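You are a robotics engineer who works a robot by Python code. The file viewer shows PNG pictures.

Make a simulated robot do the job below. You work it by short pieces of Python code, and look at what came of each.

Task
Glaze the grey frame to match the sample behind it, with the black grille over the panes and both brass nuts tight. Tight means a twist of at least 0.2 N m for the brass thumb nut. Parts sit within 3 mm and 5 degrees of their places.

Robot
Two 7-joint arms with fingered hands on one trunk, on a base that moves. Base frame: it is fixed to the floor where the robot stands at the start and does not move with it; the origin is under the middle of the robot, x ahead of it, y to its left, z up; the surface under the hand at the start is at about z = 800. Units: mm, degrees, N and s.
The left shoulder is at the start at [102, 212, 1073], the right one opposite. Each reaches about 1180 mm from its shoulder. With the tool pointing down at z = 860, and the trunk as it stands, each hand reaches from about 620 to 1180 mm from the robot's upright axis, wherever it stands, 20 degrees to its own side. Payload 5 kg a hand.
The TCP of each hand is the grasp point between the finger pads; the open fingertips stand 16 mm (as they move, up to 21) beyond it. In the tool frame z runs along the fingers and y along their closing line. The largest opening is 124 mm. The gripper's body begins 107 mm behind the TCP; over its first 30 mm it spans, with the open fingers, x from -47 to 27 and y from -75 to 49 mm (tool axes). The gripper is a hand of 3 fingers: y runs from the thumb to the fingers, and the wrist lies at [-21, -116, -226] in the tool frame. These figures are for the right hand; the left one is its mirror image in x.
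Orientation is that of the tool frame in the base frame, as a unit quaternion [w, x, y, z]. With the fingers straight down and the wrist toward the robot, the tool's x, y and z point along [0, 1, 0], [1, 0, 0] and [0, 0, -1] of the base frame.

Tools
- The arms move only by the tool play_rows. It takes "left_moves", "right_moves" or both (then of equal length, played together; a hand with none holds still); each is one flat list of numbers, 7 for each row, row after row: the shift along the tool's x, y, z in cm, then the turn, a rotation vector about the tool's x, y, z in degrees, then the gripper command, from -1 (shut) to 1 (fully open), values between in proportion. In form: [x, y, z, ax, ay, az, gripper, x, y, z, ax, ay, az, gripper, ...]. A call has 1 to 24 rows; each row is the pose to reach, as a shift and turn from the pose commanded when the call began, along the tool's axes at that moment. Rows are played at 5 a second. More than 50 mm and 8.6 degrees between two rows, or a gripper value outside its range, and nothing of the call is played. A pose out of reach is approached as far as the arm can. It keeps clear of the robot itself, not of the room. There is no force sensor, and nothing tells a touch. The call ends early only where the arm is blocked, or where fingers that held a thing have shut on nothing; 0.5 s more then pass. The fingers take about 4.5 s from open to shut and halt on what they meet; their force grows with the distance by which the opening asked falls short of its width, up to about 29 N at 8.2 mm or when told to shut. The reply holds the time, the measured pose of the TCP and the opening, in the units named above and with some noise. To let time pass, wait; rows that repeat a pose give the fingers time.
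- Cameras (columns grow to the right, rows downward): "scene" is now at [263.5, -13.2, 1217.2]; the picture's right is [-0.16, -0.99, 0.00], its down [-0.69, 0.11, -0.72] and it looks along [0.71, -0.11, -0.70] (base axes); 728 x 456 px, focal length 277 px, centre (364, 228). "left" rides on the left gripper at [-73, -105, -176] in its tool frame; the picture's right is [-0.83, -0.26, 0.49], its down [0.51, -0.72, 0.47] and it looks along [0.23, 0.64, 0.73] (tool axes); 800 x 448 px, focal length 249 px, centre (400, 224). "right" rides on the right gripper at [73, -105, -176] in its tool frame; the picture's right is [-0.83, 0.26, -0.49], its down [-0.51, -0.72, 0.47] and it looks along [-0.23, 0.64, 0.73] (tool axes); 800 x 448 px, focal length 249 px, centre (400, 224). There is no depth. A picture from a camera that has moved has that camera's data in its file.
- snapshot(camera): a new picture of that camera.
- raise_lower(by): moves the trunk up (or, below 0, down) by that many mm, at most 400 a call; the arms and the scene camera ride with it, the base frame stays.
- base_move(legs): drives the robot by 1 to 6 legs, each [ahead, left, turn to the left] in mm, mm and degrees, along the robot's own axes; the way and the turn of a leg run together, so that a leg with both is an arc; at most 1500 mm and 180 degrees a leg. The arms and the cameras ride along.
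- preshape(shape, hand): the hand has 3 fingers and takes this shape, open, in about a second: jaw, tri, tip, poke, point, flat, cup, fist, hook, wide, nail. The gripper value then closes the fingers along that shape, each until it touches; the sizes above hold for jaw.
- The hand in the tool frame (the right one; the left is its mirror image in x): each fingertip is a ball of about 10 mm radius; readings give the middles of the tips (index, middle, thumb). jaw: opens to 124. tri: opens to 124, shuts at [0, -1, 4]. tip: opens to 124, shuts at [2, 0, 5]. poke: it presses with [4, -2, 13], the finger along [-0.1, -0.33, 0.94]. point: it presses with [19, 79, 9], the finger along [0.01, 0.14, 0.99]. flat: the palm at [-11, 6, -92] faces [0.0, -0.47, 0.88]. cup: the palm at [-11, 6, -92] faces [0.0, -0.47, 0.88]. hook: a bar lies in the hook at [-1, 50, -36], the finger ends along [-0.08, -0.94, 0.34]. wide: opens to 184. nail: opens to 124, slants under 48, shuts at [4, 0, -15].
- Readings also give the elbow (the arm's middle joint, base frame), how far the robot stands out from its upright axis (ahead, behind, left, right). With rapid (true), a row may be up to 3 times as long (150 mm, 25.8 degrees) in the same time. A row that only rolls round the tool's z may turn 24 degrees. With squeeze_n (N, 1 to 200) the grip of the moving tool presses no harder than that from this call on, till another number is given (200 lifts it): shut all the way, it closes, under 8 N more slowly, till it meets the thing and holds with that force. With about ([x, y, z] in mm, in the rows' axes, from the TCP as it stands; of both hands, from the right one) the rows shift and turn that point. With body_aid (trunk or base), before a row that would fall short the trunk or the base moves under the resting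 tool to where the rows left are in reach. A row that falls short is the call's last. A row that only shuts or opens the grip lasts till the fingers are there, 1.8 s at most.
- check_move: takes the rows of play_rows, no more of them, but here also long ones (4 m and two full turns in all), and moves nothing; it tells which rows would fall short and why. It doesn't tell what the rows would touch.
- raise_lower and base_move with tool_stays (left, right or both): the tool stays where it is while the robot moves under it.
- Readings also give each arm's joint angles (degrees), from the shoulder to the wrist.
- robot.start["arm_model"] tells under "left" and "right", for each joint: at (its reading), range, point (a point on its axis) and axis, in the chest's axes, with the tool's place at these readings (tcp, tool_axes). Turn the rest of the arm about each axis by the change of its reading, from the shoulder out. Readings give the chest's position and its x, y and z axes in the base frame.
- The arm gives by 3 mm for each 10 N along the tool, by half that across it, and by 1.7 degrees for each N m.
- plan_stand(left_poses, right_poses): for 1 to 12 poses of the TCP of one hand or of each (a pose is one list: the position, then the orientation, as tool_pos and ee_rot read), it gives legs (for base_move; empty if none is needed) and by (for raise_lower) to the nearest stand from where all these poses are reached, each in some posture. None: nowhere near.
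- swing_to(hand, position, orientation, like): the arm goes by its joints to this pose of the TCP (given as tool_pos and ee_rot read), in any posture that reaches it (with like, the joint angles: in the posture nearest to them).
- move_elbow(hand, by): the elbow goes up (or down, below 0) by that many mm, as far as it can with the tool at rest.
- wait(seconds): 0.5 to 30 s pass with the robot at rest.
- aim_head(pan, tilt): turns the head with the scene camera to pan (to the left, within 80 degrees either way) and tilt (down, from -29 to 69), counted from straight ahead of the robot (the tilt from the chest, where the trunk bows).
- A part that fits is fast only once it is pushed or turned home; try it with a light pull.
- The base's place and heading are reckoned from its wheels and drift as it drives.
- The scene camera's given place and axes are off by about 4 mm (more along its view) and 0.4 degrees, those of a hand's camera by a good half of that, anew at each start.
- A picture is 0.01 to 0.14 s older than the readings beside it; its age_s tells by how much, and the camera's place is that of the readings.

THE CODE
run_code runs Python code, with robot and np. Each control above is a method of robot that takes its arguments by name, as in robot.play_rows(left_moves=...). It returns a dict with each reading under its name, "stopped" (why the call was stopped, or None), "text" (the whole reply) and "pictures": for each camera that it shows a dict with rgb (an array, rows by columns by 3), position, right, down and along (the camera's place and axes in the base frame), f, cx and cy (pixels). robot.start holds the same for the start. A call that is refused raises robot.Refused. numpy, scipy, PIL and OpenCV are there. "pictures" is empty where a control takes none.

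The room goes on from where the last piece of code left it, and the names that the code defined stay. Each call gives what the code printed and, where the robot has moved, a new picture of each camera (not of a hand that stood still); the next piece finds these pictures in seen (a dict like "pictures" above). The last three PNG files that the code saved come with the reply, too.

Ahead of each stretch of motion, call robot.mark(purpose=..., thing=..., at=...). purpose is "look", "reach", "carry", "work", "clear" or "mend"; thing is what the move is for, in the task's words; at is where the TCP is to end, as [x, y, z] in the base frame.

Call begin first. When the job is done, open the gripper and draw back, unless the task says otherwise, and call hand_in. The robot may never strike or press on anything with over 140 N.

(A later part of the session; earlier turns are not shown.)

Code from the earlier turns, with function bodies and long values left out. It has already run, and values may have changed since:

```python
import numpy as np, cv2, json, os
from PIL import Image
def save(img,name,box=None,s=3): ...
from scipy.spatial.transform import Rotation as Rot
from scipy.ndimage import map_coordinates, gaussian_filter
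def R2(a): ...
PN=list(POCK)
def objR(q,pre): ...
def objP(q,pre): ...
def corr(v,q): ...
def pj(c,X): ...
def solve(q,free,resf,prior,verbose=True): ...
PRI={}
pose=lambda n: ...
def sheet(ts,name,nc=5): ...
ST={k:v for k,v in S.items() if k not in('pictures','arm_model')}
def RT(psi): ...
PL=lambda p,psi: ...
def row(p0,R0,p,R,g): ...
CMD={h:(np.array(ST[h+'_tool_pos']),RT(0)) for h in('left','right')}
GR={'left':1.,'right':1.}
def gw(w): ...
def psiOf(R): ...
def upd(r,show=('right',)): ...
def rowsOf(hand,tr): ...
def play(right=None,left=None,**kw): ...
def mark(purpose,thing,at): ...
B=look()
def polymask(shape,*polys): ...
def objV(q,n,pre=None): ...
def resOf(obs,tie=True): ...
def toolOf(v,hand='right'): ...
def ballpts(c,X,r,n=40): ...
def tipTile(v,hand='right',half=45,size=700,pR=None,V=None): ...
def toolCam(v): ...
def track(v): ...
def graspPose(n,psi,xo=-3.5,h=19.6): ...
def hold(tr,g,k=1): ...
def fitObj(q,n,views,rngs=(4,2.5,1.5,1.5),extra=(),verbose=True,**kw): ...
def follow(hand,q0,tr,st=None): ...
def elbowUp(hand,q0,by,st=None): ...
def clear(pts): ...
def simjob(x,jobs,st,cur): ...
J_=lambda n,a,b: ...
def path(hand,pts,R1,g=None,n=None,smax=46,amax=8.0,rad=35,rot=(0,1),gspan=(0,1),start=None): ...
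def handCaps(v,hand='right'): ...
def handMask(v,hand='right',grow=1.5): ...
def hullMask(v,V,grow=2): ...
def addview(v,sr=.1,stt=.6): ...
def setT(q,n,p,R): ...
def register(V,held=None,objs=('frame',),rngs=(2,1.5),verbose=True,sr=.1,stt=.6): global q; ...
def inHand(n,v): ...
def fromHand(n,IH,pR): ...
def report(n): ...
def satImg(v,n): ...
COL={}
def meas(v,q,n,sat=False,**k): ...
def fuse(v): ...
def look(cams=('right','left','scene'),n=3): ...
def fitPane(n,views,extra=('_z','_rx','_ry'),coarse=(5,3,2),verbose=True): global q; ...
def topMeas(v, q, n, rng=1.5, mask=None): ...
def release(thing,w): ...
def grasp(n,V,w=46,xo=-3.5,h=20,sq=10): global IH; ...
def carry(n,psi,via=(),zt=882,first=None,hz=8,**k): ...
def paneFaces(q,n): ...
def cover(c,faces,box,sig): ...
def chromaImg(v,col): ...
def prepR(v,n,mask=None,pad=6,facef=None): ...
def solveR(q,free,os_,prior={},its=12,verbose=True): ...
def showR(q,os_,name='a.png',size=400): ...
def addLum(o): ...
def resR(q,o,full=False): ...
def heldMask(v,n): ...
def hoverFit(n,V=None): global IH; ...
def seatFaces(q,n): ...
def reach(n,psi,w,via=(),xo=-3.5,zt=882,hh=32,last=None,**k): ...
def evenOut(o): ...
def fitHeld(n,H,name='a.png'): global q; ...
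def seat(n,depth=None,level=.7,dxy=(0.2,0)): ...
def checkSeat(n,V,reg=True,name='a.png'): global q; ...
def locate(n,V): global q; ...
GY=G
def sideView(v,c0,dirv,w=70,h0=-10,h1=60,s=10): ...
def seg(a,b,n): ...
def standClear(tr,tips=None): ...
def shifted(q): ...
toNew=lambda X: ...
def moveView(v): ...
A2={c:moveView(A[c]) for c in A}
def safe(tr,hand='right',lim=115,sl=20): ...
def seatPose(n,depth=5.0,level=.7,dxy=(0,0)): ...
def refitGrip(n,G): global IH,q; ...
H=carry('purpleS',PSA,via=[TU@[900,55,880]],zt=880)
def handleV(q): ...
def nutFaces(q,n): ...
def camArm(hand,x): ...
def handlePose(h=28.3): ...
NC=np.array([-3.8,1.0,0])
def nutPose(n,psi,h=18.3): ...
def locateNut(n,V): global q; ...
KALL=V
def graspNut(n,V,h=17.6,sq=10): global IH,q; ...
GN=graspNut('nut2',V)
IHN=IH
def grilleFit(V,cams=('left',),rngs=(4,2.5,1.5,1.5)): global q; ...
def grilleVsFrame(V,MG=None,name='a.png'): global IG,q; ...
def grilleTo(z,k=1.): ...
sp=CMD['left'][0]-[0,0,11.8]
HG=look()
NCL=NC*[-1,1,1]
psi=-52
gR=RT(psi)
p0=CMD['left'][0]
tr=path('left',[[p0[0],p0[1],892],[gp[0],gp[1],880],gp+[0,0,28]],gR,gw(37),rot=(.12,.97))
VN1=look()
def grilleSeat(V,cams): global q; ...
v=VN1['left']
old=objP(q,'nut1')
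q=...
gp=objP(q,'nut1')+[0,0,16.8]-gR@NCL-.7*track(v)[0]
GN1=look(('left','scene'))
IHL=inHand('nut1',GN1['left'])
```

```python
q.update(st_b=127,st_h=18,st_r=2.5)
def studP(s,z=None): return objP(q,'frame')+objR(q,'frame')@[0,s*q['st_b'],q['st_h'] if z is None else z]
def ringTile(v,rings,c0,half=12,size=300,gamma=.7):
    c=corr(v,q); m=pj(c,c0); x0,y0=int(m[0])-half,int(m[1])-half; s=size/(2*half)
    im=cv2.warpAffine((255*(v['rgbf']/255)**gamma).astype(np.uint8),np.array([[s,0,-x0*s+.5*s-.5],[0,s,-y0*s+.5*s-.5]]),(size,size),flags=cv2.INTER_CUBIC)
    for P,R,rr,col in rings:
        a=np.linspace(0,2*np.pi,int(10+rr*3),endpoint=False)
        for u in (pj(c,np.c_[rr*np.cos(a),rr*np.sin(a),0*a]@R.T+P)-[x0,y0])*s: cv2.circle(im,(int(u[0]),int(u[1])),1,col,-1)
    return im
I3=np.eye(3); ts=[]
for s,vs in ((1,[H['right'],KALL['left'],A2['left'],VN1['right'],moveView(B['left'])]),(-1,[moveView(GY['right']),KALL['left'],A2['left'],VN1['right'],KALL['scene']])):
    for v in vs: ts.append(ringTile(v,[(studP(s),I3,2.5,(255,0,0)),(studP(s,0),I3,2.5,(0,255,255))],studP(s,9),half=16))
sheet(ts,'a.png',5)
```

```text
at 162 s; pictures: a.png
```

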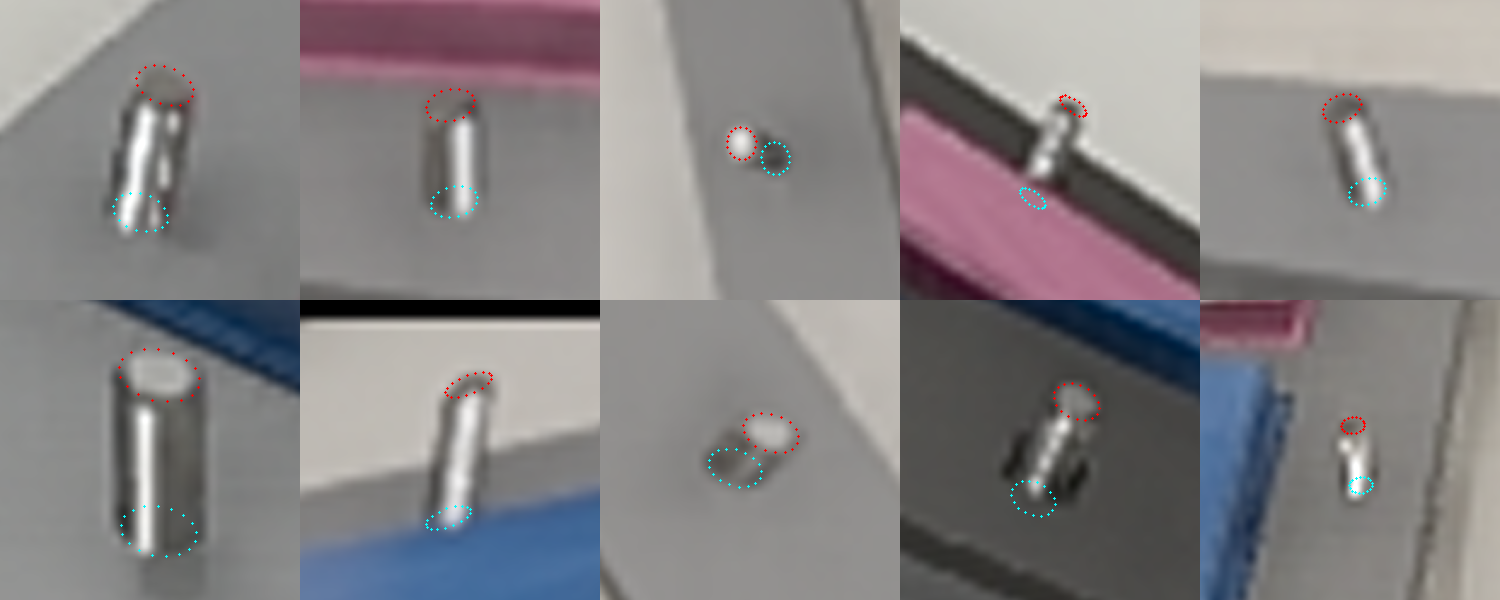

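```python
def nutMask(v,n):
    hand='right' if n=='nut2' else 'left'
    if v['cam']==hand:
        m=polymask((448,800),[(448,200),(800,200),(800,448),(410,345),(380,333),(376,310),(378,290),(385,281),(394,279.5),(401,281),(412,279),(415,275),(417,258),(440,222)])
        return m if hand=='right' else np.roll(m[:,::-1],(1,1),(0,1))
    c=corr(v,q); m=np.zeros(v['rgb'].shape[:2],np.uint8); dp=np.linalg.norm((objP(q,n)-c['position'])[:2])
    for a,b,r in handCaps(v,hand):
        for t in np.linspace(0,1,12):
            X=a*(1-t)+b*t
            if np.linalg.norm((X-c['position'])[:2])<dp+8 and (X-c['position'])@c['along']>1.5*r: cv2.fillConvexPoly(m,np.round(ballpts(c,X,r,16)-.5).astype(np.int32),1)
    return m>0
def fitNut(n,views,free=('_x','_y'),name=None,pr={}):
    global q
    for it in range(2):
        os_=[addLum(prepR(v,n,nutMask(v,n),4,nutFaces)) for v in views]; os_=[o for o in os_ if o]
        q=solveR(q,[n+s for s in free],os_,pr,verbose=it==1,its=6)
    if name: showR(q,os_,name,330)
    return os_
fromHand('nut2',IHN,toolCam(GN['right'])); o1=fitNut('nut2',[GN['right']]); print(inHand('nut2',GN['right'])[0])
v=dict(VN1['right'],id='tmp'); fromHand('nut2',IHN,toolCam(v)); o2=fitNut('nut2',[v],('_x','_y','_rx','_ry'),pr={'nut2_rx':(0,1),'nut2_ry':(0,1)}); IHN=inHand('nut2',v); print(IHN[0])
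o3=fitNut('nut1',[GN1['left']]); IHL=inHand('nut1',GN1['left']); print(IHL[0])
showR(q,o2+o3,'a.png',330)
def rollRange(hand,x,p,psis):
    o=follow(hand,x,[(p-RT(a)@(NC if hand=='right' else NCL),RT(a),0) for a in psis])
    for a,(xx,e,E) in list(zip(psis,o))[::3]: print(hand,a,xx.round(),e.round(),round(E,1),camArm(hand,xx))
rollRange('right',ST['right_joint angles'],studP(-1)+[0,0,14],np.arange(120,-70,-10))
rollRange('left',ST['left_joint angles'],studP(1)+[0,0,14],np.arange(30,-160,-10))
```

```text
nut2_x=1024.04±0.06, nut2_y=-528.52±0.06 rms 0.54
[-5.25  0.98 16.38]
nut2_x=808.23±0.16, nut2_y=-123.53±0.18, nut2_rx=1.96±0.67, nut2_ry=0.36±0.76 rms 0.57
[-6.4   0.22 16.39]
nut1_x=600.50±0.06, nut1_y=-188.35±0.06 rms 0.47
[ 4.33  0.38 16.2 ]
right 120 [121.  37. -83.  99. 118. -76. -61.] [ 570. -470. 1040.] 0.0 (74, 0.26)
right 90 [124.  43. -86. 109. 105. -59. -28.] [ 541. -512. 1057.] 0.0 (103, 0.1)
right 60 [128.  46. -91. 119.  81. -53.  16.] [ 528. -528. 1080.] 0.0 (107, 0.0)
right 30 [129.  43. -92. 125.  60. -67.  58.] [ 541. -511. 1084.] 0.0 (107, 0.0)
right 0 [129.  36. -92. 125.  54. -88.  90.] [ 574. -464. 1086.] 0.0 (108, 0.0)
right -30 [ 128.   28.  -91.  120.   58. -108.  117.] [ 606. -406. 1081.] 0.0 (108, 0.0)
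right -60 [ 134.   21.  -97.  112.   75. -115.  146.] [ 623. -353. 1124.] 0.0 (108, 0.0)
left 30 [118.  50. -81. 129.  50. -93.  85.] [ 499.  557. 1030.] 165.0 (108, 0.0)
left 0 [118.  63. -80. 123.  56. -76.  62.] [ 416.  622. 1042.] 0.0 (108, 0.0)
left -30 [118.  66. -79. 118.  74. -60.  25.] [ 390.  637. 1045.] 0.0 (108, 0.0)
left -60 [117.  65. -77. 109.  98. -59. -19.] [ 401.  631. 1039.] 0.0 (106, 0.07)
left -90 [115.  59. -74.  99. 114. -74. -54.] [ 439.  605. 1028.] 0.0 (80, 0.24)
left -120 [116.  52. -74.  90. 120. -92. -80.] [ 487.  567. 1023.] 0.0 (44, 0.33)
left -150 [ 118.   45.  -76.   84.  119. -109. -104.] [ 528.  526. 1025.] 0.0 (46, 0.32)
at 162 s; pictures: a.png
```

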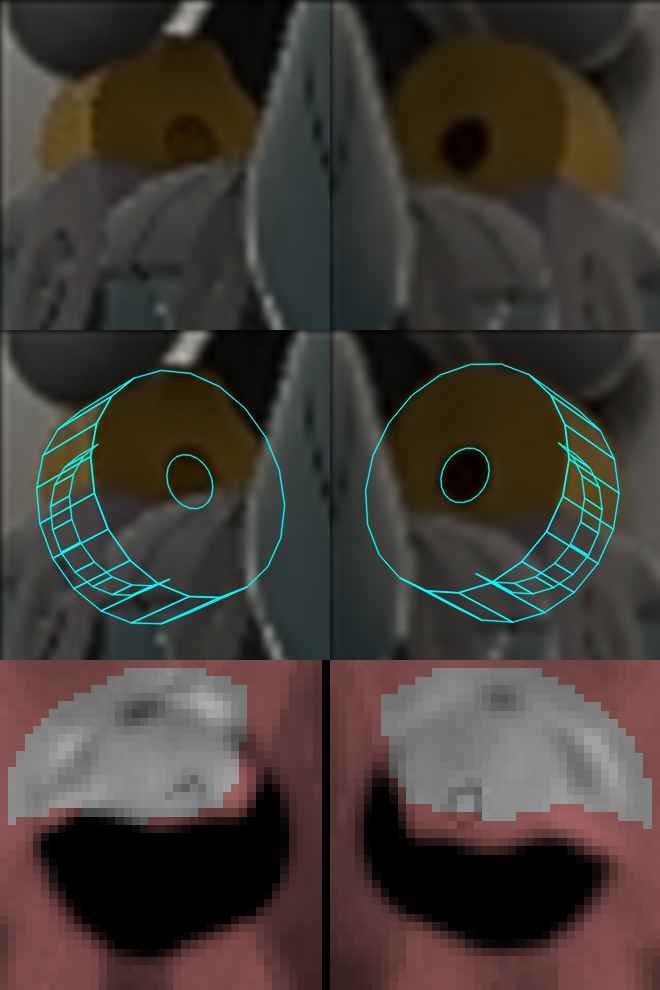

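```python
IHN=(np.array([-5.9,.5,16.4]),RT(0).T); IHL=(IHL[0],RT(0).T)
p0=CMD['left'][0]; RL=RT(-52); hl=studP(1)+[0,0,14]-RL@IHL[0]
trL=path('left',[[p0[0],p0[1],890],[hl[0],hl[1],890],hl],RL)
RR=RT(105); hr=studP(-1)+[0,0,5.5]-RR@IHN[0]
trR=path('right',[hr+[0,0,9],hr],RR,rad=15)
k=10; trR2=[(*CMD['right'],-1)]*k+trR; trL2=hold(trL,-1,len(trR2)-len(trL)); print(len(trL),len(trR))
t=robot.check_move(right_moves=rowsOf('right',trR2),left_moves=rowsOf('left',trL2))['text']; assert t.startswith('every row'),t
mark('carry','brass nuts',hr)
play(trR2,trL2)
HN=look()
```

```text
16 9
t 166.0 stopped None
right [728.9, -7.4, 855.5] err [-0.5   0.7  -1.79] [ 0.06 -0.45 -0.3 ] psi 104.7 w 15.6 [[7.6, 12.5, 3.9], [-14.9, 18.6, 4.3], [0.2, -18.1, 2.8]] 
   q [122.6, 40.5, -83.4, 104.9, 112.8, -66.7, -45.0] elbow [553.0, -494.3, 1046.3] chest [151.4, 0.9, 1085.3]
left [782.3, 240.2, 863.8] err [-0.86  0.01 -1.79] [-0.07 -0.15 -0.19] psi -52.2 w 14.7 [[-8.0, 14.7, 4.1], [16.5, 18.1, 5.0], [-0.4, -18.9, 2.2]] 
   q [116.6, 65.5, -75.4, 111.7, 92.5, -59.6, -7.7] elbow [394.6, 632.7, 1042.4] chest [151.4, 0.9, 1085.3]
at 166 s; pictures: scene, right, left
```

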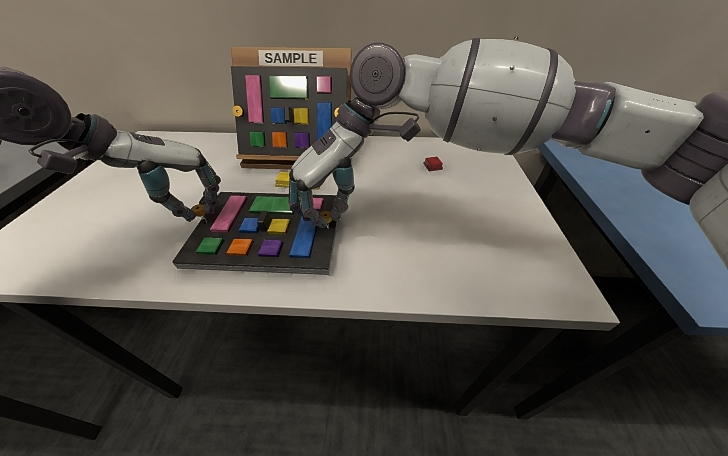

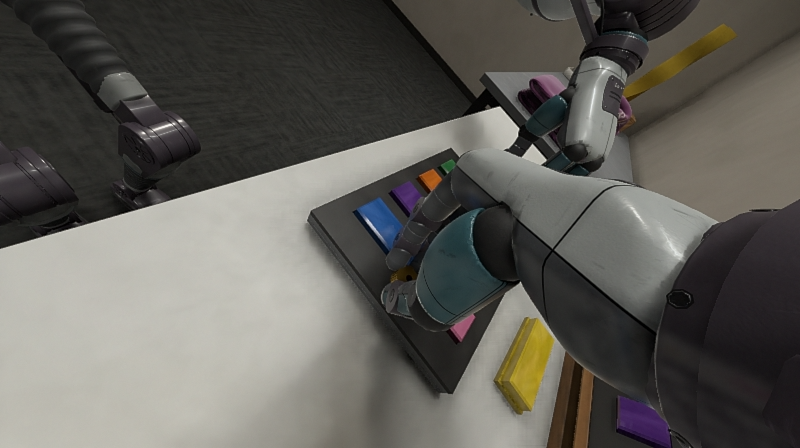

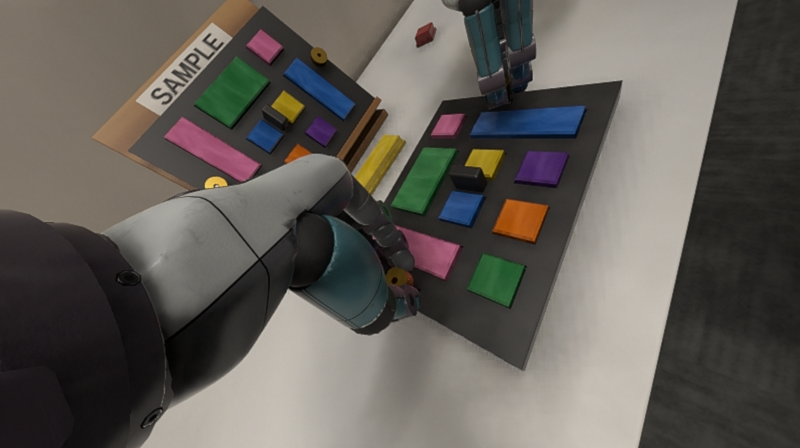

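```python
q.update(grille_rx=0,grille_ry=0)
def regG(V,verbose=True):
    global q
    for c,v in V.items():
        if v['rgbf'].mean()<35: continue
        jf=addview(v,*((.015,.1) if c=='scene' else (.1,.6))); m=handMask(v,'left',3)|handMask(v,'right',3)
        for n in PN: m|=hullMask(v,objV(q,n)[8:],2)
        for rg in (2.5,1.3):
            M=meas(v,q,'grille',rng=rg,mask=m,skip=PN,step=2); obs=[(v,'grille',M[M[:,0]<4])]
            M=meas(v,q,'frame',rng=rg,mask=m,skip=PN,step=2); obs.append((v,'frame',M[M[:,0]>=4]))
            q=solve(q,jf,resOf(obs,False),PRI,False)
        if verbose: print('reg',v['id'],[len(o[2]) for o in obs],np.array([q[k] for k in jf]),'mad %.2f'%(np.median(abs(resOf(obs,False)(q)))*.5))
def nutRings(n):
    p,R=objP(q,n),objR(q,n); z=R[:,2]; s=1 if n=='nut1' else -1
    return [(p+15*z,R,12,(0,255,255)),(p+15*z,R,2.9,(0,255,255)),(p+4*z,R,12,(0,255,0)),(p,R,8,(255,0,255)),(studP(s),I3,2.3,(255,0,0))]
def nutRep(n):
    s=1 if n=='nut1' else -1; F=objR(q,'frame')
    d=F.T@(objP(q,n)-studP(s,0)); print(n,'bottom off stud (a,b,z over frame)',d,'top',d+15*F.T@objR(q,n)[:,2]); return d
regG(HN)
fromHand('nut2',IHN,toolCam(HN['right'])); fromHand('nut1',IHL,toolCam(HN['left']))
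for n,h in(('nut2','right'),('nut1','left')):
    fitNut(n,[HN[h],HN['scene']],('_x','_y','_z','_rx','_ry'),None,{n+'_z':(q[n+'_z'],.5),n+'_rx':(0,1),n+'_ry':(0,1)}); nutRep(n)
sheet([ringTile(HN[c],nutRings(n) if k else [],objP(q,n)+[0,0,6],half=h,size=380) for k in(0,1) for n,c,h in(('nut2','right',22),('nut2','scene',14),('nut2','left',18),('nut1','left',22),('nut1','scene',14))],'a.png',5)
```

```text
reg V62right [101, 58] [ 0.03  0.04 -0.09  0.4   0.52  0.36] mad 0.07
reg V62left [162, 142] [-0.1  -0.14  0.1  -0.28  0.59  0.7 ] mad 0.09
reg V62scene [56, 75] [-0.01 -0.   -0.01 -0.    0.05  0.01] mad 0.13
nut2_x=736.13±0.18, nut2_y=-5.34±0.24, nut2_z=839.18±0.23, nut2_rx=1.68±0.57, nut2_ry=2.93±0.73 rms 0.80
nut2 bottom off stud (a,b,z over frame) [ 0.99  0.98 21.79] top [ 1.04  1.86 36.77]
nut1_x=786.67±0.22, nut1_y=243.01±0.17, nut1_z=847.20±0.19, nut1_rx=-3.12±0.65, nut1_ry=-1.19±0.72 rms 0.49
nut1 bottom off stud (a,b,z over frame) [-0.22  0.41 29.81] top [ 0.07  1.24 44.78]
at 166 s; pictures: a.png
```

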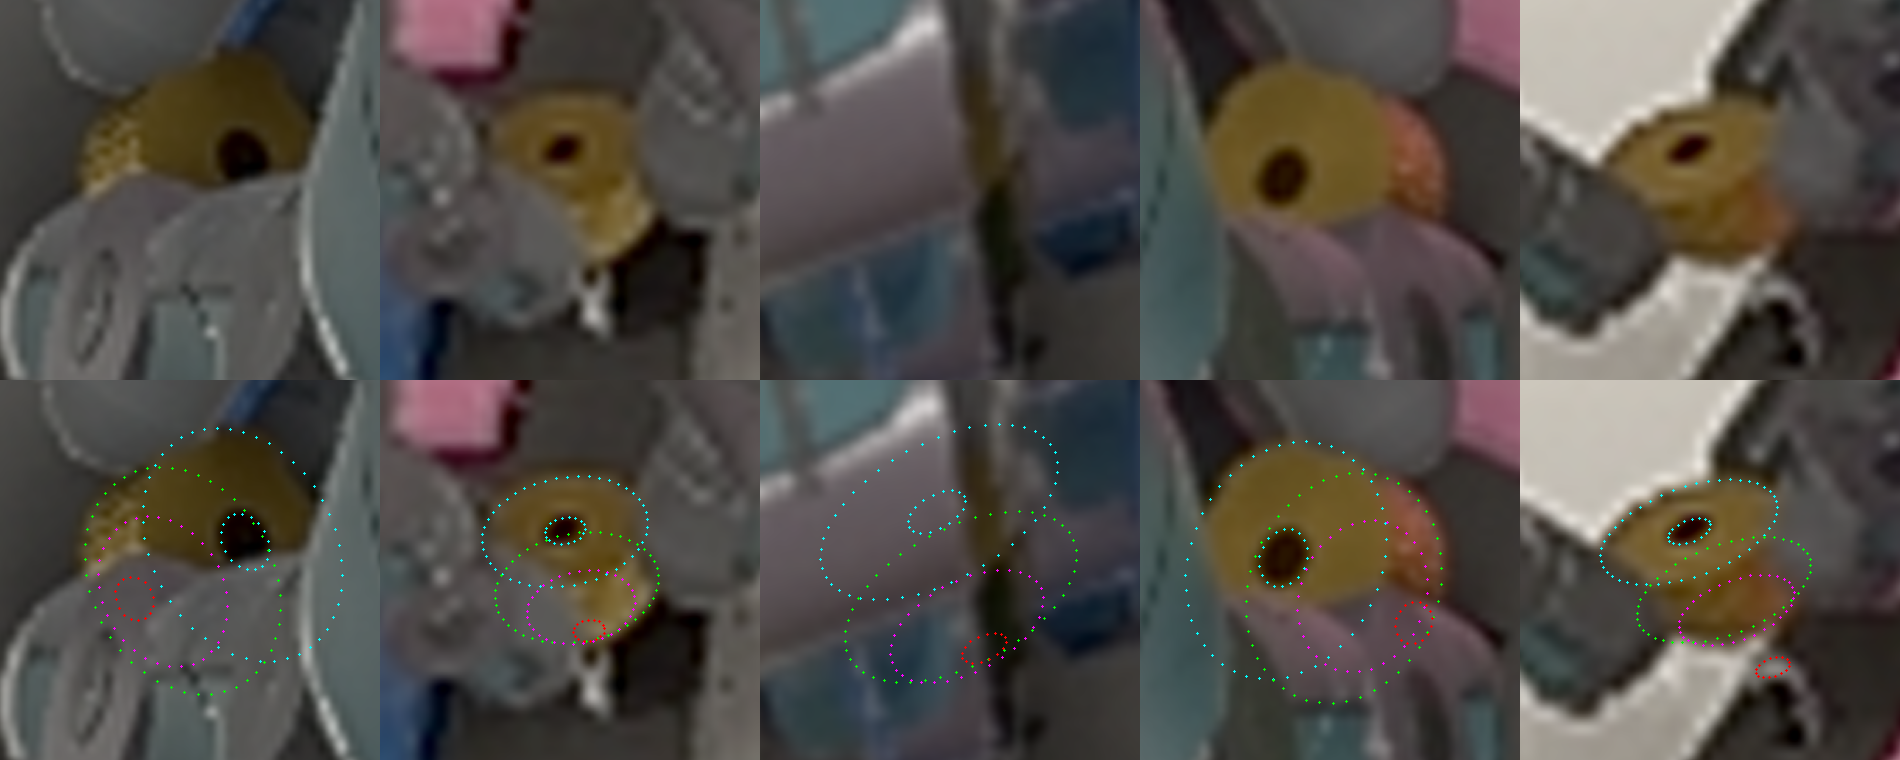

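```python
F=objR(q,'frame')
setT(q,'nut2',studP(-1,0)+F@[1.0,1.5,21.8],np.eye(3)); IHN=inHand('nut2',HN['right']); print(IHN[0])
p0,R0=CMD['right']; p1=p0+F@[-.9,-1.2,0]
mark('carry','right brass nut',p1-[0,0,8])
play(path('right',[p1-[0,0,1.5],p1-[0,0,8]],R0,n=5))
def nutLook(n,IH,name='a.png',fit=True):
    h='right' if n=='nut2' else 'left'; o='left' if h=='right' else 'right'
    V=look(); regG(V,False); fromHand(n,IH,toolCam(V[h])); print('track',track(V[h])); nutRep(n)
    if fit:
        fitNut(n,[V[c] for c in V if V[c]['rgbf'].mean()>35],('_x','_y','_z','_rx','_ry'),None,{n+'_z':(q[n+'_z'],2),n+'_rx':(0,.7),n+'_ry':(0,.7)}); nutRep(n)
    sheet([ringTile(V[c],nutRings(n) if k else [],objP(q,n)+[0,0,6],half=hh,size=400) for k in(0,1) for c,hh in((h,26),('scene',18),(o,24))],name,3)
    return V
K=nutLook('nut2',IHN)
```

```text
[-7.57  0.6  16.29]
t 167.4 stopped None
right [729.0, -8.0, 847.7] err [ 0.73  1.1  -1.59] [ 0.06 -0.45 -0.3 ] psi 104.7 w 14.7 [[7.6, 12.5, 3.9], [-16.0, 17.7, 3.6], [0.2, -18.1, 2.8]] 
   q [121.9, 40.7, -83.5, 105.2, 112.2, -66.3, -45.2] elbow [551.2, -492.7, 1042.4] chest [151.3, 0.9, 1085.3]
track (array([ 0.78,  1.01, -1.87]), array([ 0.07, -0.36, -0.25]))
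nut2 bottom off stud (a,b,z over frame) [ 1.22  0.8  13.79] top [ 1.22  0.81 28.79]
nut2_x=734.86±0.15, nut2_y=-6.08±0.20, nut2_z=830.46±0.22, nut2_rx=-1.99±0.56, nut2_ry=1.03±0.52 rms 0.74
nut2 bottom off stud (a,b,z over frame) [-0.11 -0.   13.07] top [ 0.05  0.56 28.05]
at 167 s; pictures: scene, right, a.png
```

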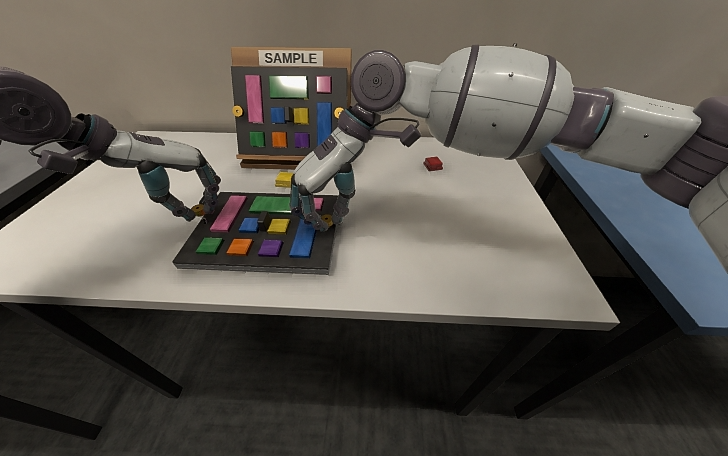

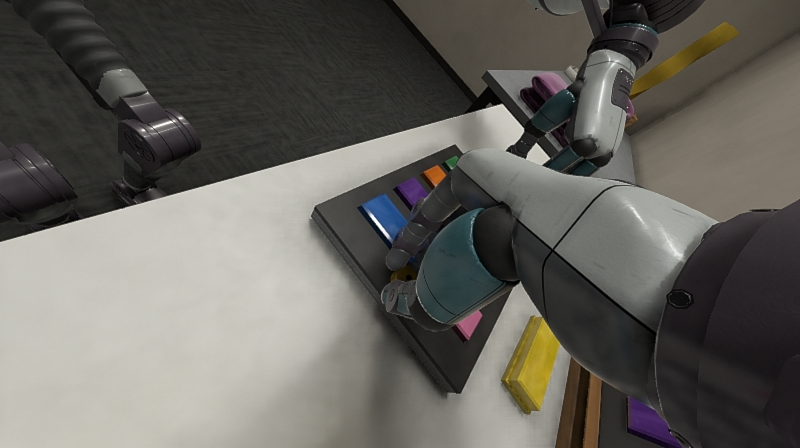

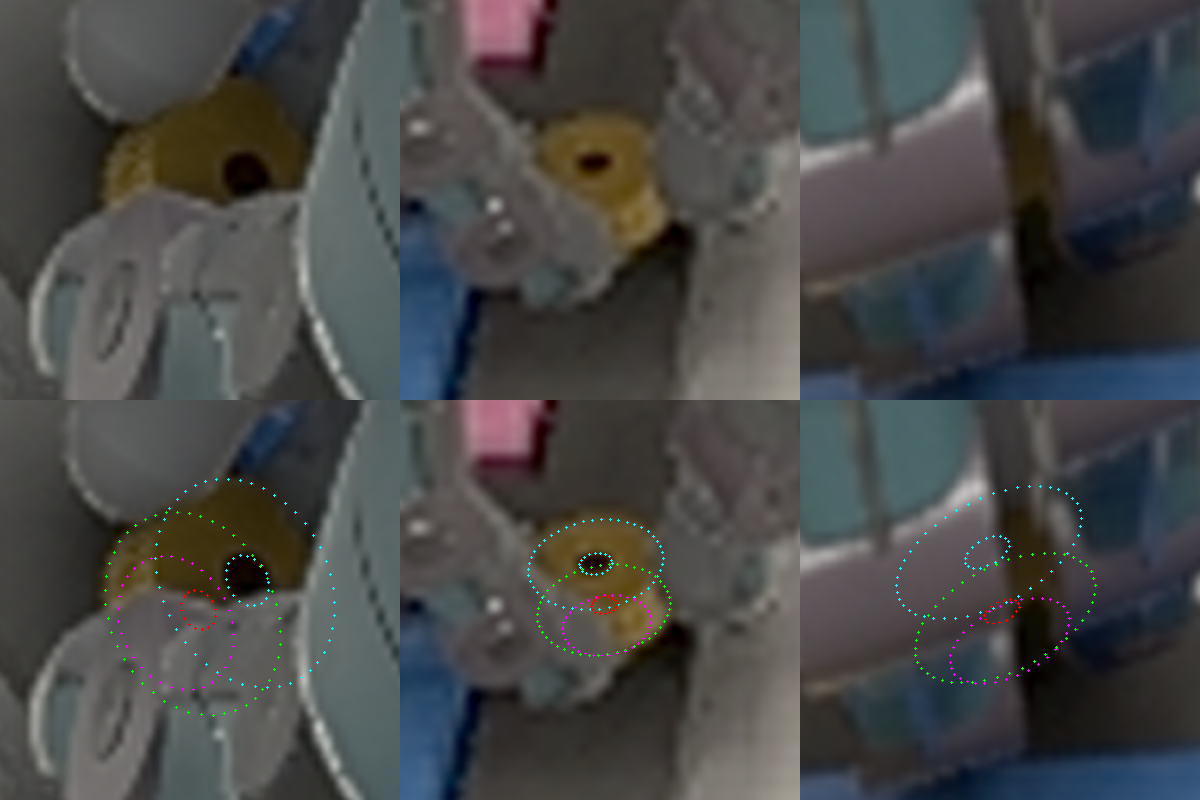

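```python
def turnRows(hand,c_tool,dpsi,dz=0,g=None,amax=8.2,n=None,start=None,shift=(0,0,0)):
    p0,R0=start[:2] if start else CMD[hand]; g=(start[2] if start else GR[hand]) if g is None else g; c0=p0+R0@c_tool
    for n in range(n or 2,40):
        tt=np.arange(n)+.5; vel=np.minimum(1,np.minimum(tt,n-tt)/min(1.5,n/2)); U=np.cumsum(vel)/vel.sum()
        if abs(dpsi)*vel.max()/vel.sum()<=amax: break
    return [(c0+u*(np.array([0,0,dz])+shift)-R2(dpsi*u)@R0@c_tool,R2(dpsi*u)@R0,g) for u in U]
IHN=(np.array([-6.5,.3,16.8]),IHN[1])
c_now=CMD['right'][0]+CMD['right'][1]@IHN[0]; sh=studP(-1)-c_now-[.4,.5,0]; sh[2]=0; print(sh)
tr=turnRows('right',IHN[0],-93,-.3,shift=sh)
mark('work','right brass nut',tr[-1][0]); play(safe(tr))
K=nutLook('nut2',IHN)
```

```text
[0.09 0.53 0.  ]
stand clearance 188.0
rows 13 elbow clearance 245 ik err 0.0 [128.  39. -91. 126.  54. -80.  78.]
t 170.4 stopped None
right [733.4, 0.9, 848.9] err [ 0.48  1.2  -0.09] [ 0.27 -0.22 -0.39] psi 11.6 w 14.7 [[7.6, 12.5, 3.9], [-16.0, 17.7, 3.6], [0.2, -18.1, 2.8]] 
   q [128.4, 38.9, -91.8, 125.8, 54.0, -79.8, 79.2] elbow [563.8, -483.1, 1083.1] chest [151.3, 1.0, 1085.8]
track (array([ 0.6 ,  1.4 , -0.47]), array([ 0.33, -0.26, -0.39]))
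nut2 bottom off stud (a,b,z over frame) [ 0.03  1.02 14.3 ] top [ 0.02  0.83 29.3 ]
nut2_x=735.97±0.14, nut2_y=-5.06±0.14, nut2_z=829.84±0.10, nut2_rx=-0.76±0.49, nut2_ry=0.29±0.41 rms 0.58
nut2 bottom off stud (a,b,z over frame) [ 0.78  1.21 12.45] top [ 0.98  1.17 27.45]
at 170 s; pictures: scene, right, a.png
```

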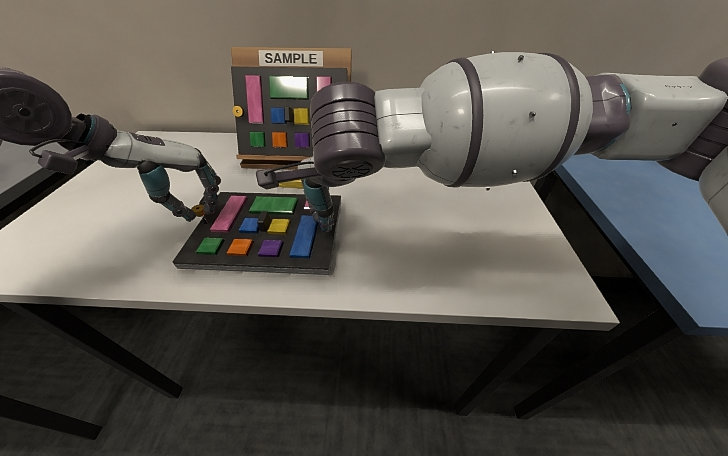

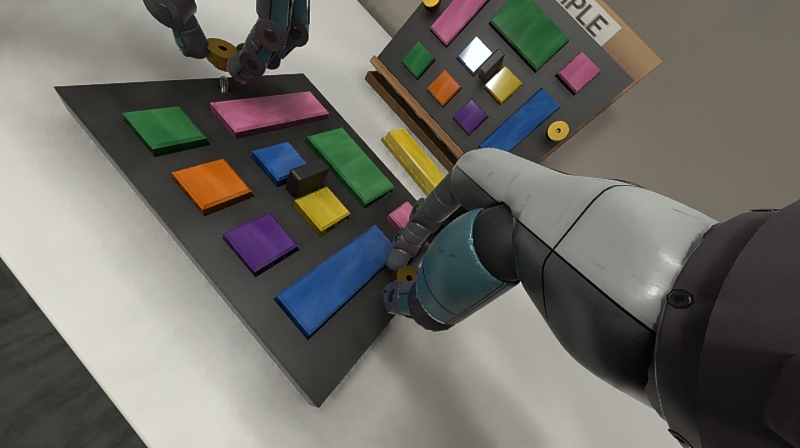

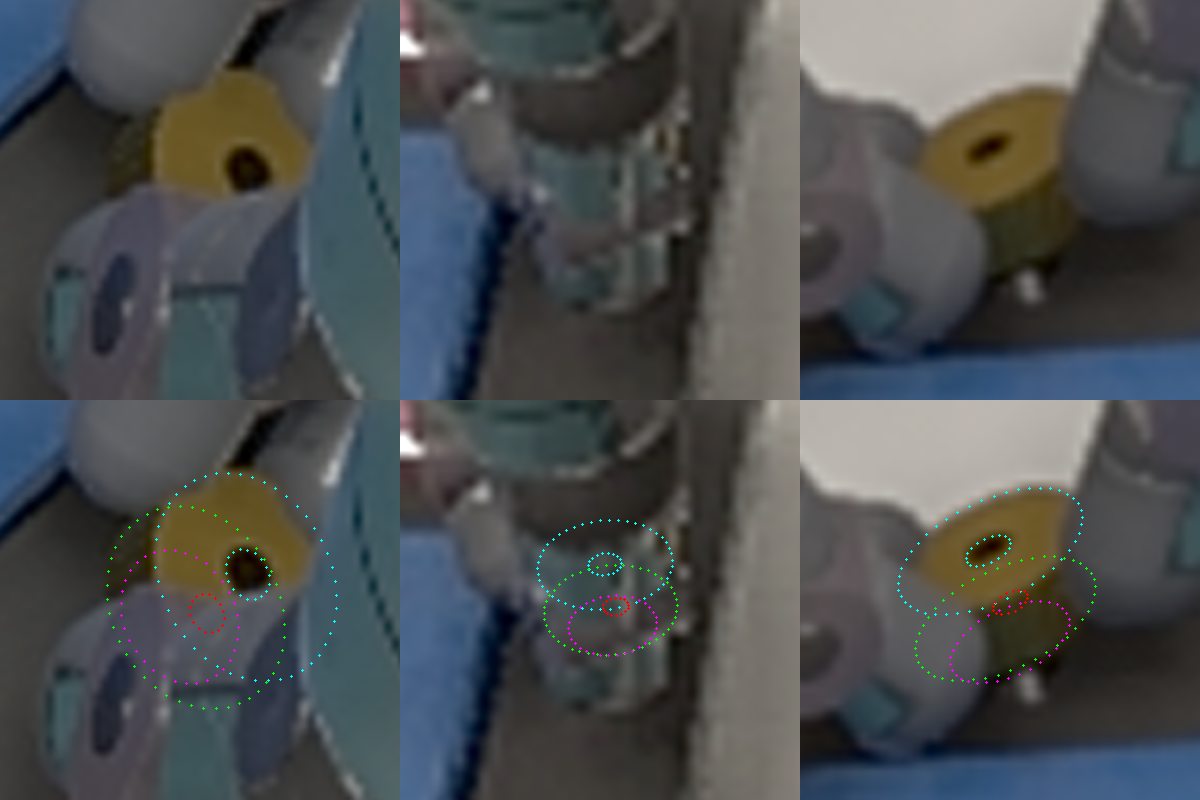

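```python
play([(*CMD['right'],gw(28))])
def nutFree(n,name='a.png',cams=None,z0=None):
    global q
    h='right' if n=='nut2' else 'left'; o='left' if h=='right' else 'right'; s=1 if n=='nut1' else -1
    V=look(); regG(V,False); cams=cams or [c for c in V if V[c]['rgbf'].mean()>35]; best=None
    for z in ([z0] if z0 else np.arange(5,16,1.)):
        setT(q,n,studP(s,z),I3); sc=0
        for c in cams:
            a,_=chromaImg(V[c],COL[n]); an=np.linspace(0,2*np.pi,24,endpoint=False); f=lambda r:map_coordinates(a,(pj(corr(V[c],q),studP(s,z+15)+np.c_[r*np.cos(an),r*np.sin(an),0*an])-.5).T[::-1],order=1).mean()
            sc+=f(7)+f(10)-f(1)-.5*f(14)
        if best is None or sc>best[0]: best=(sc,z)
    setT(q,n,studP(s,best[1]),I3)
    fitNut(n,[V[c] for c in cams],('_x','_y','_z'),None,{n+'_x':(q[n+'_x'],.3),n+'_y':(q[n+'_y'],.3)}); nutRep(n)
    if name: sheet([ringTile(V[c],nutRings(n) if k else [],studP(s,16),half=hh,size=400) for k in(0,1) for c,hh in((h,26),('scene',18),(o,24))],name,3)
    return V
K=nutFree('nut2',cams=('right','left'))
```

```text
t 171.7 stopped None
right [733.5, 0.7, 848.9] err [ 0.58  1.   -0.09] [ 0.2  -0.31 -0.23] psi 11.8 w 29.2 [[8.9, 24.4, 4.6], [-16.3, 23.5, 4.1], [-0.1, -25.5, 3.0]] 
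   q [128.5, 38.9, -91.9, 125.7, 54.0, -79.8, 79.1] elbow [563.8, -483.1, 1083.1] chest [151.3, 1.0, 1085.8]
nut2_x=735.14±0.06, nut2_y=-4.64±0.08, nut2_z=827.88±0.08 rms 0.41
nut2 bottom off stud (a,b,z over frame) [-0.13  1.46 10.48] top [-0.13  1.46 25.48]
at 172 s; pictures: scene, right, a.png
```

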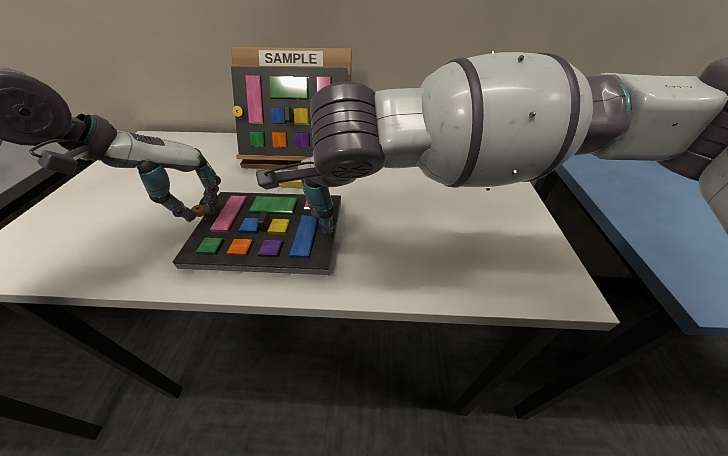

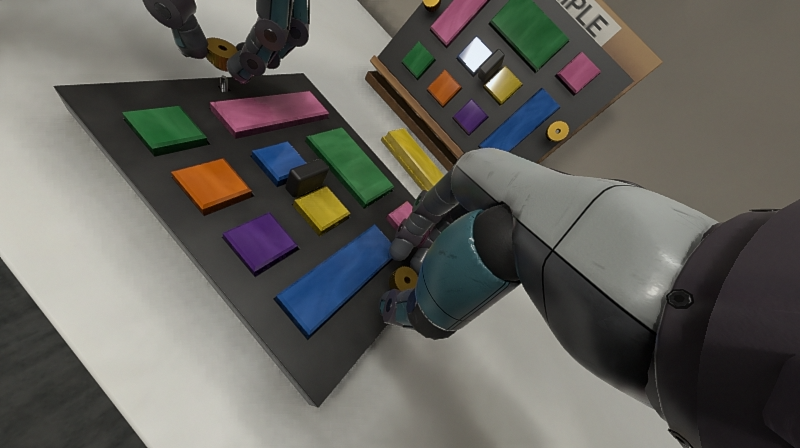

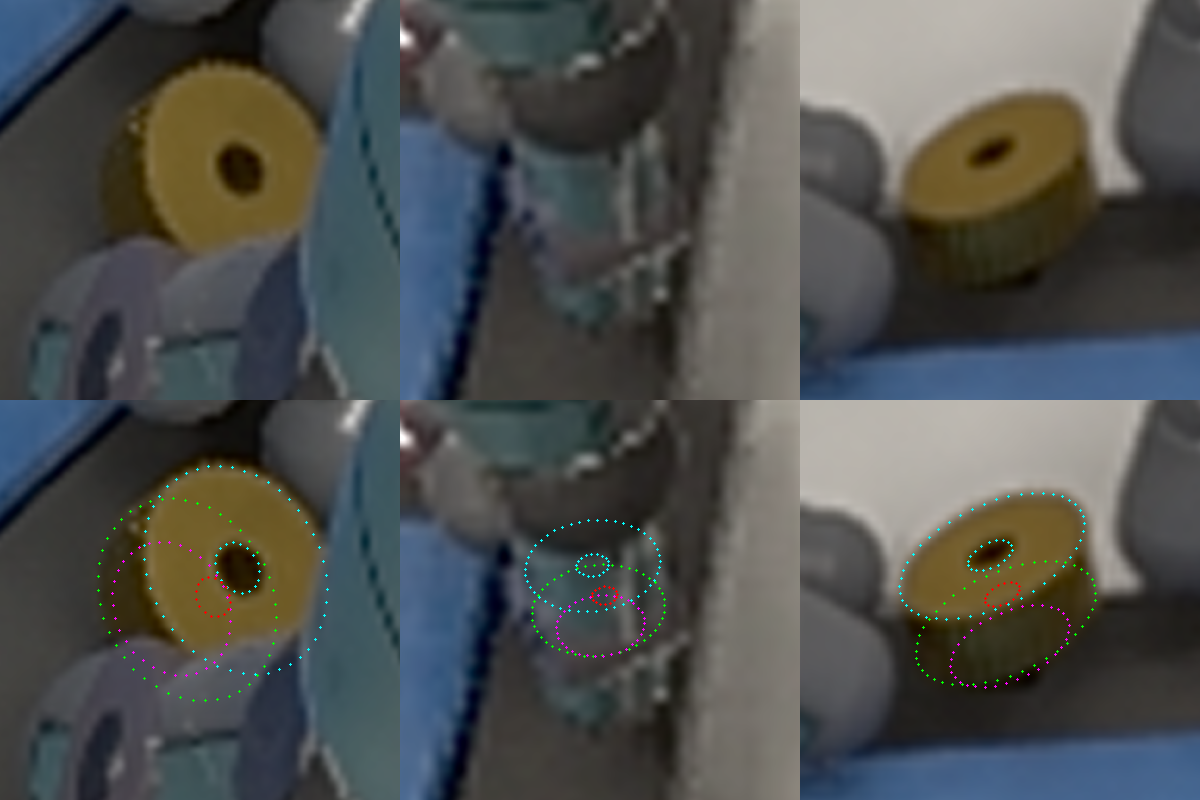

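```python
K0=K
ZF=q['frame_z']
def nutCenterPose(hand,psi,c,z,bias):
    s=1 if hand=='left' else -1; R=RT(psi); p=studP(s)-R@np.array([c[0],c[1],0.]); p[2]=ZF+z; return p-bias,R
def rollTo(hand,psi,c,z,g,start=None,amax=20,n=None,psi0=None):
    p0,R0=start[:2] if start else CMD[hand]; p1,R1=nutCenterPose(hand,psi,c,z,BIAS[hand]); c3=np.array([c[0],c[1],0.])
    return turnRows(hand,c3,psi-psiOf(R0),0,g,amax,n,(p0,R0,g),(p1+R1@c3)-(p0+R0@c3))
BIAS={'right':np.array([.5,.7,-.9]),'left':np.array([-.3,-.2,-1.4])}
CR=np.array([-5.0,.3])
tr=rollTo('right',122,CR,30.3,gw(26))
mark('work','right brass nut',tr[-1][0])
safe(tr)
try: r=play(tr)
except robot.Refused as e: print('refused',e)
```

```text
stand clearance 169.0
rows 7 elbow clearance 242 ik err 0.0 [122.  37. -83.  99. 119. -76. -63.]
refused row 5 steps farther than a row can; nothing moved
at 172 s; pictures: scene
```

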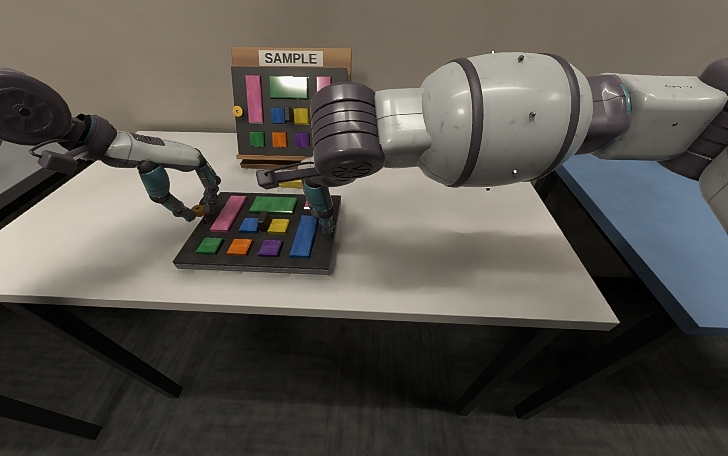

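```python
tr=rollTo('right',122,CR,30.3,gw(26),amax=17)
r=play(hold(tr,-1),squeeze_n=10)
K=nutFree('nut2',z0=10.5,cams=('right','scene'))
```

```text
t 175.1 stopped None
right [730.8, -10.1, 846.2] err [ 0.42 -0.4  -2.39] [ 0.05 -0.58 -0.2 ] psi 121.8 w 13.2 [[7.6, 14.8, 5.7], [-15.9, 18.3, 5.2], [-0.3, -17.9, 4.4]] 
   q [123.1, 37.0, -84.9, 99.4, 119.7, -74.7, -63.2] elbow [571.1, -471.4, 1049.9] chest [151.4, 0.8, 1085.3]
nut2_x=734.83±0.07, nut2_y=-6.18±0.13, nut2_z=828.35±0.18 rms 0.93
nut2 bottom off stud (a,b,z over frame) [-0.12 -0.11 10.96] top [-0.12 -0.11 25.96]
at 175 s; pictures: scene, right, a.png
```

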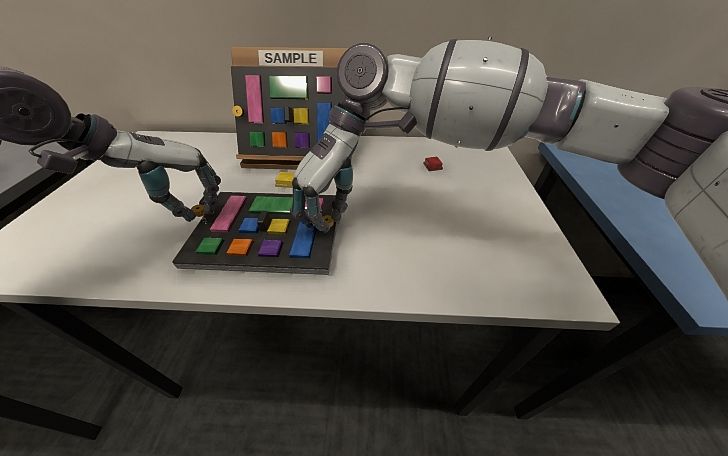

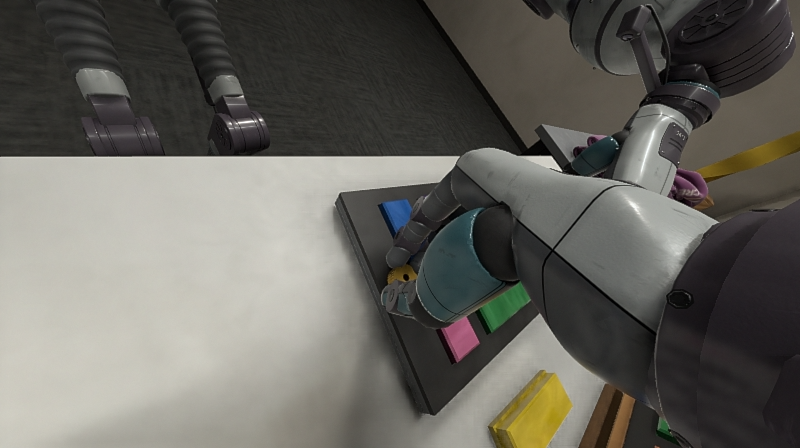

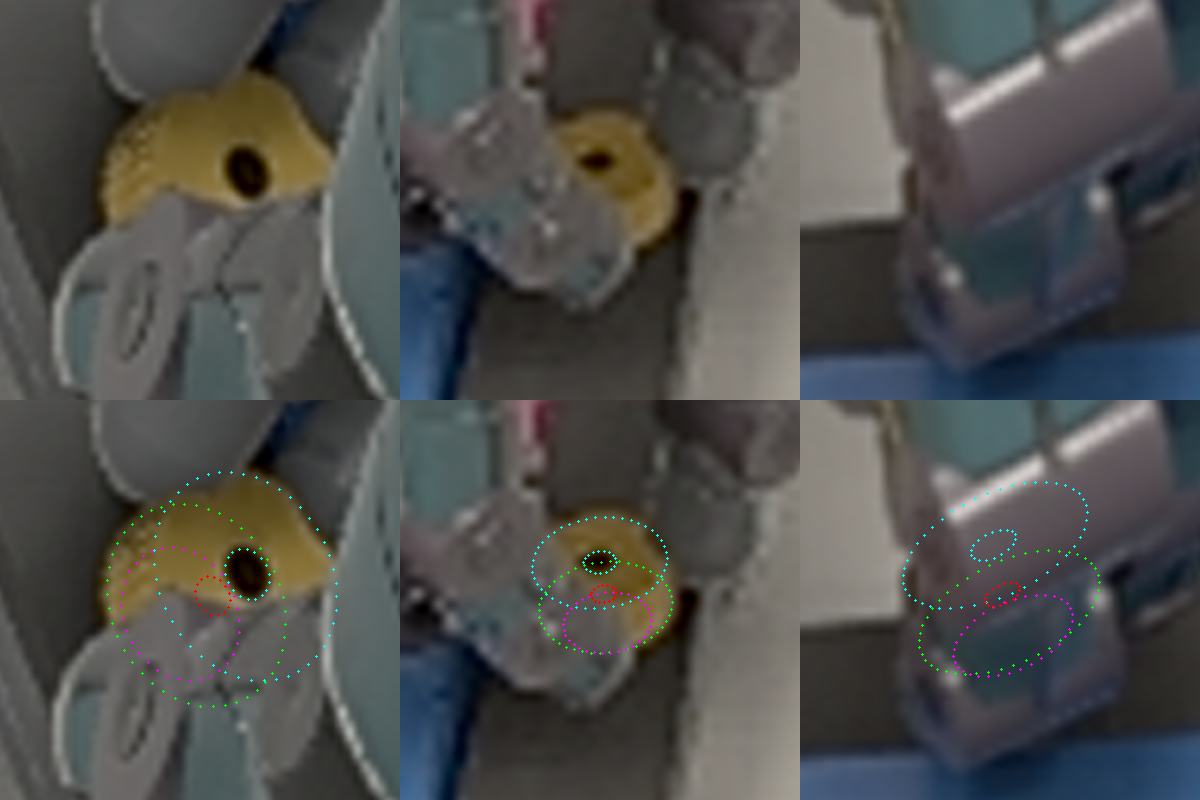

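```python
import inspect
V=nutFree('nut2','a.png')
Image.fromarray(V['right']['rgbf'].astype(np.uint8)).save('b.png')
save(V['scene']['rgbf'].astype(np.uint8),'c.png',(140,100,460,300),4)
```

```text
nut2_x=734.82±0.07, nut2_y=-6.19±0.14, nut2_z=828.38±0.18 rms 0.93
nut2 bottom off stud (a,b,z over frame) [-0.12 -0.13 10.98] top [-0.12 -0.13 25.98]
at 175 s; pictures: a.png, b.png, c.png
```

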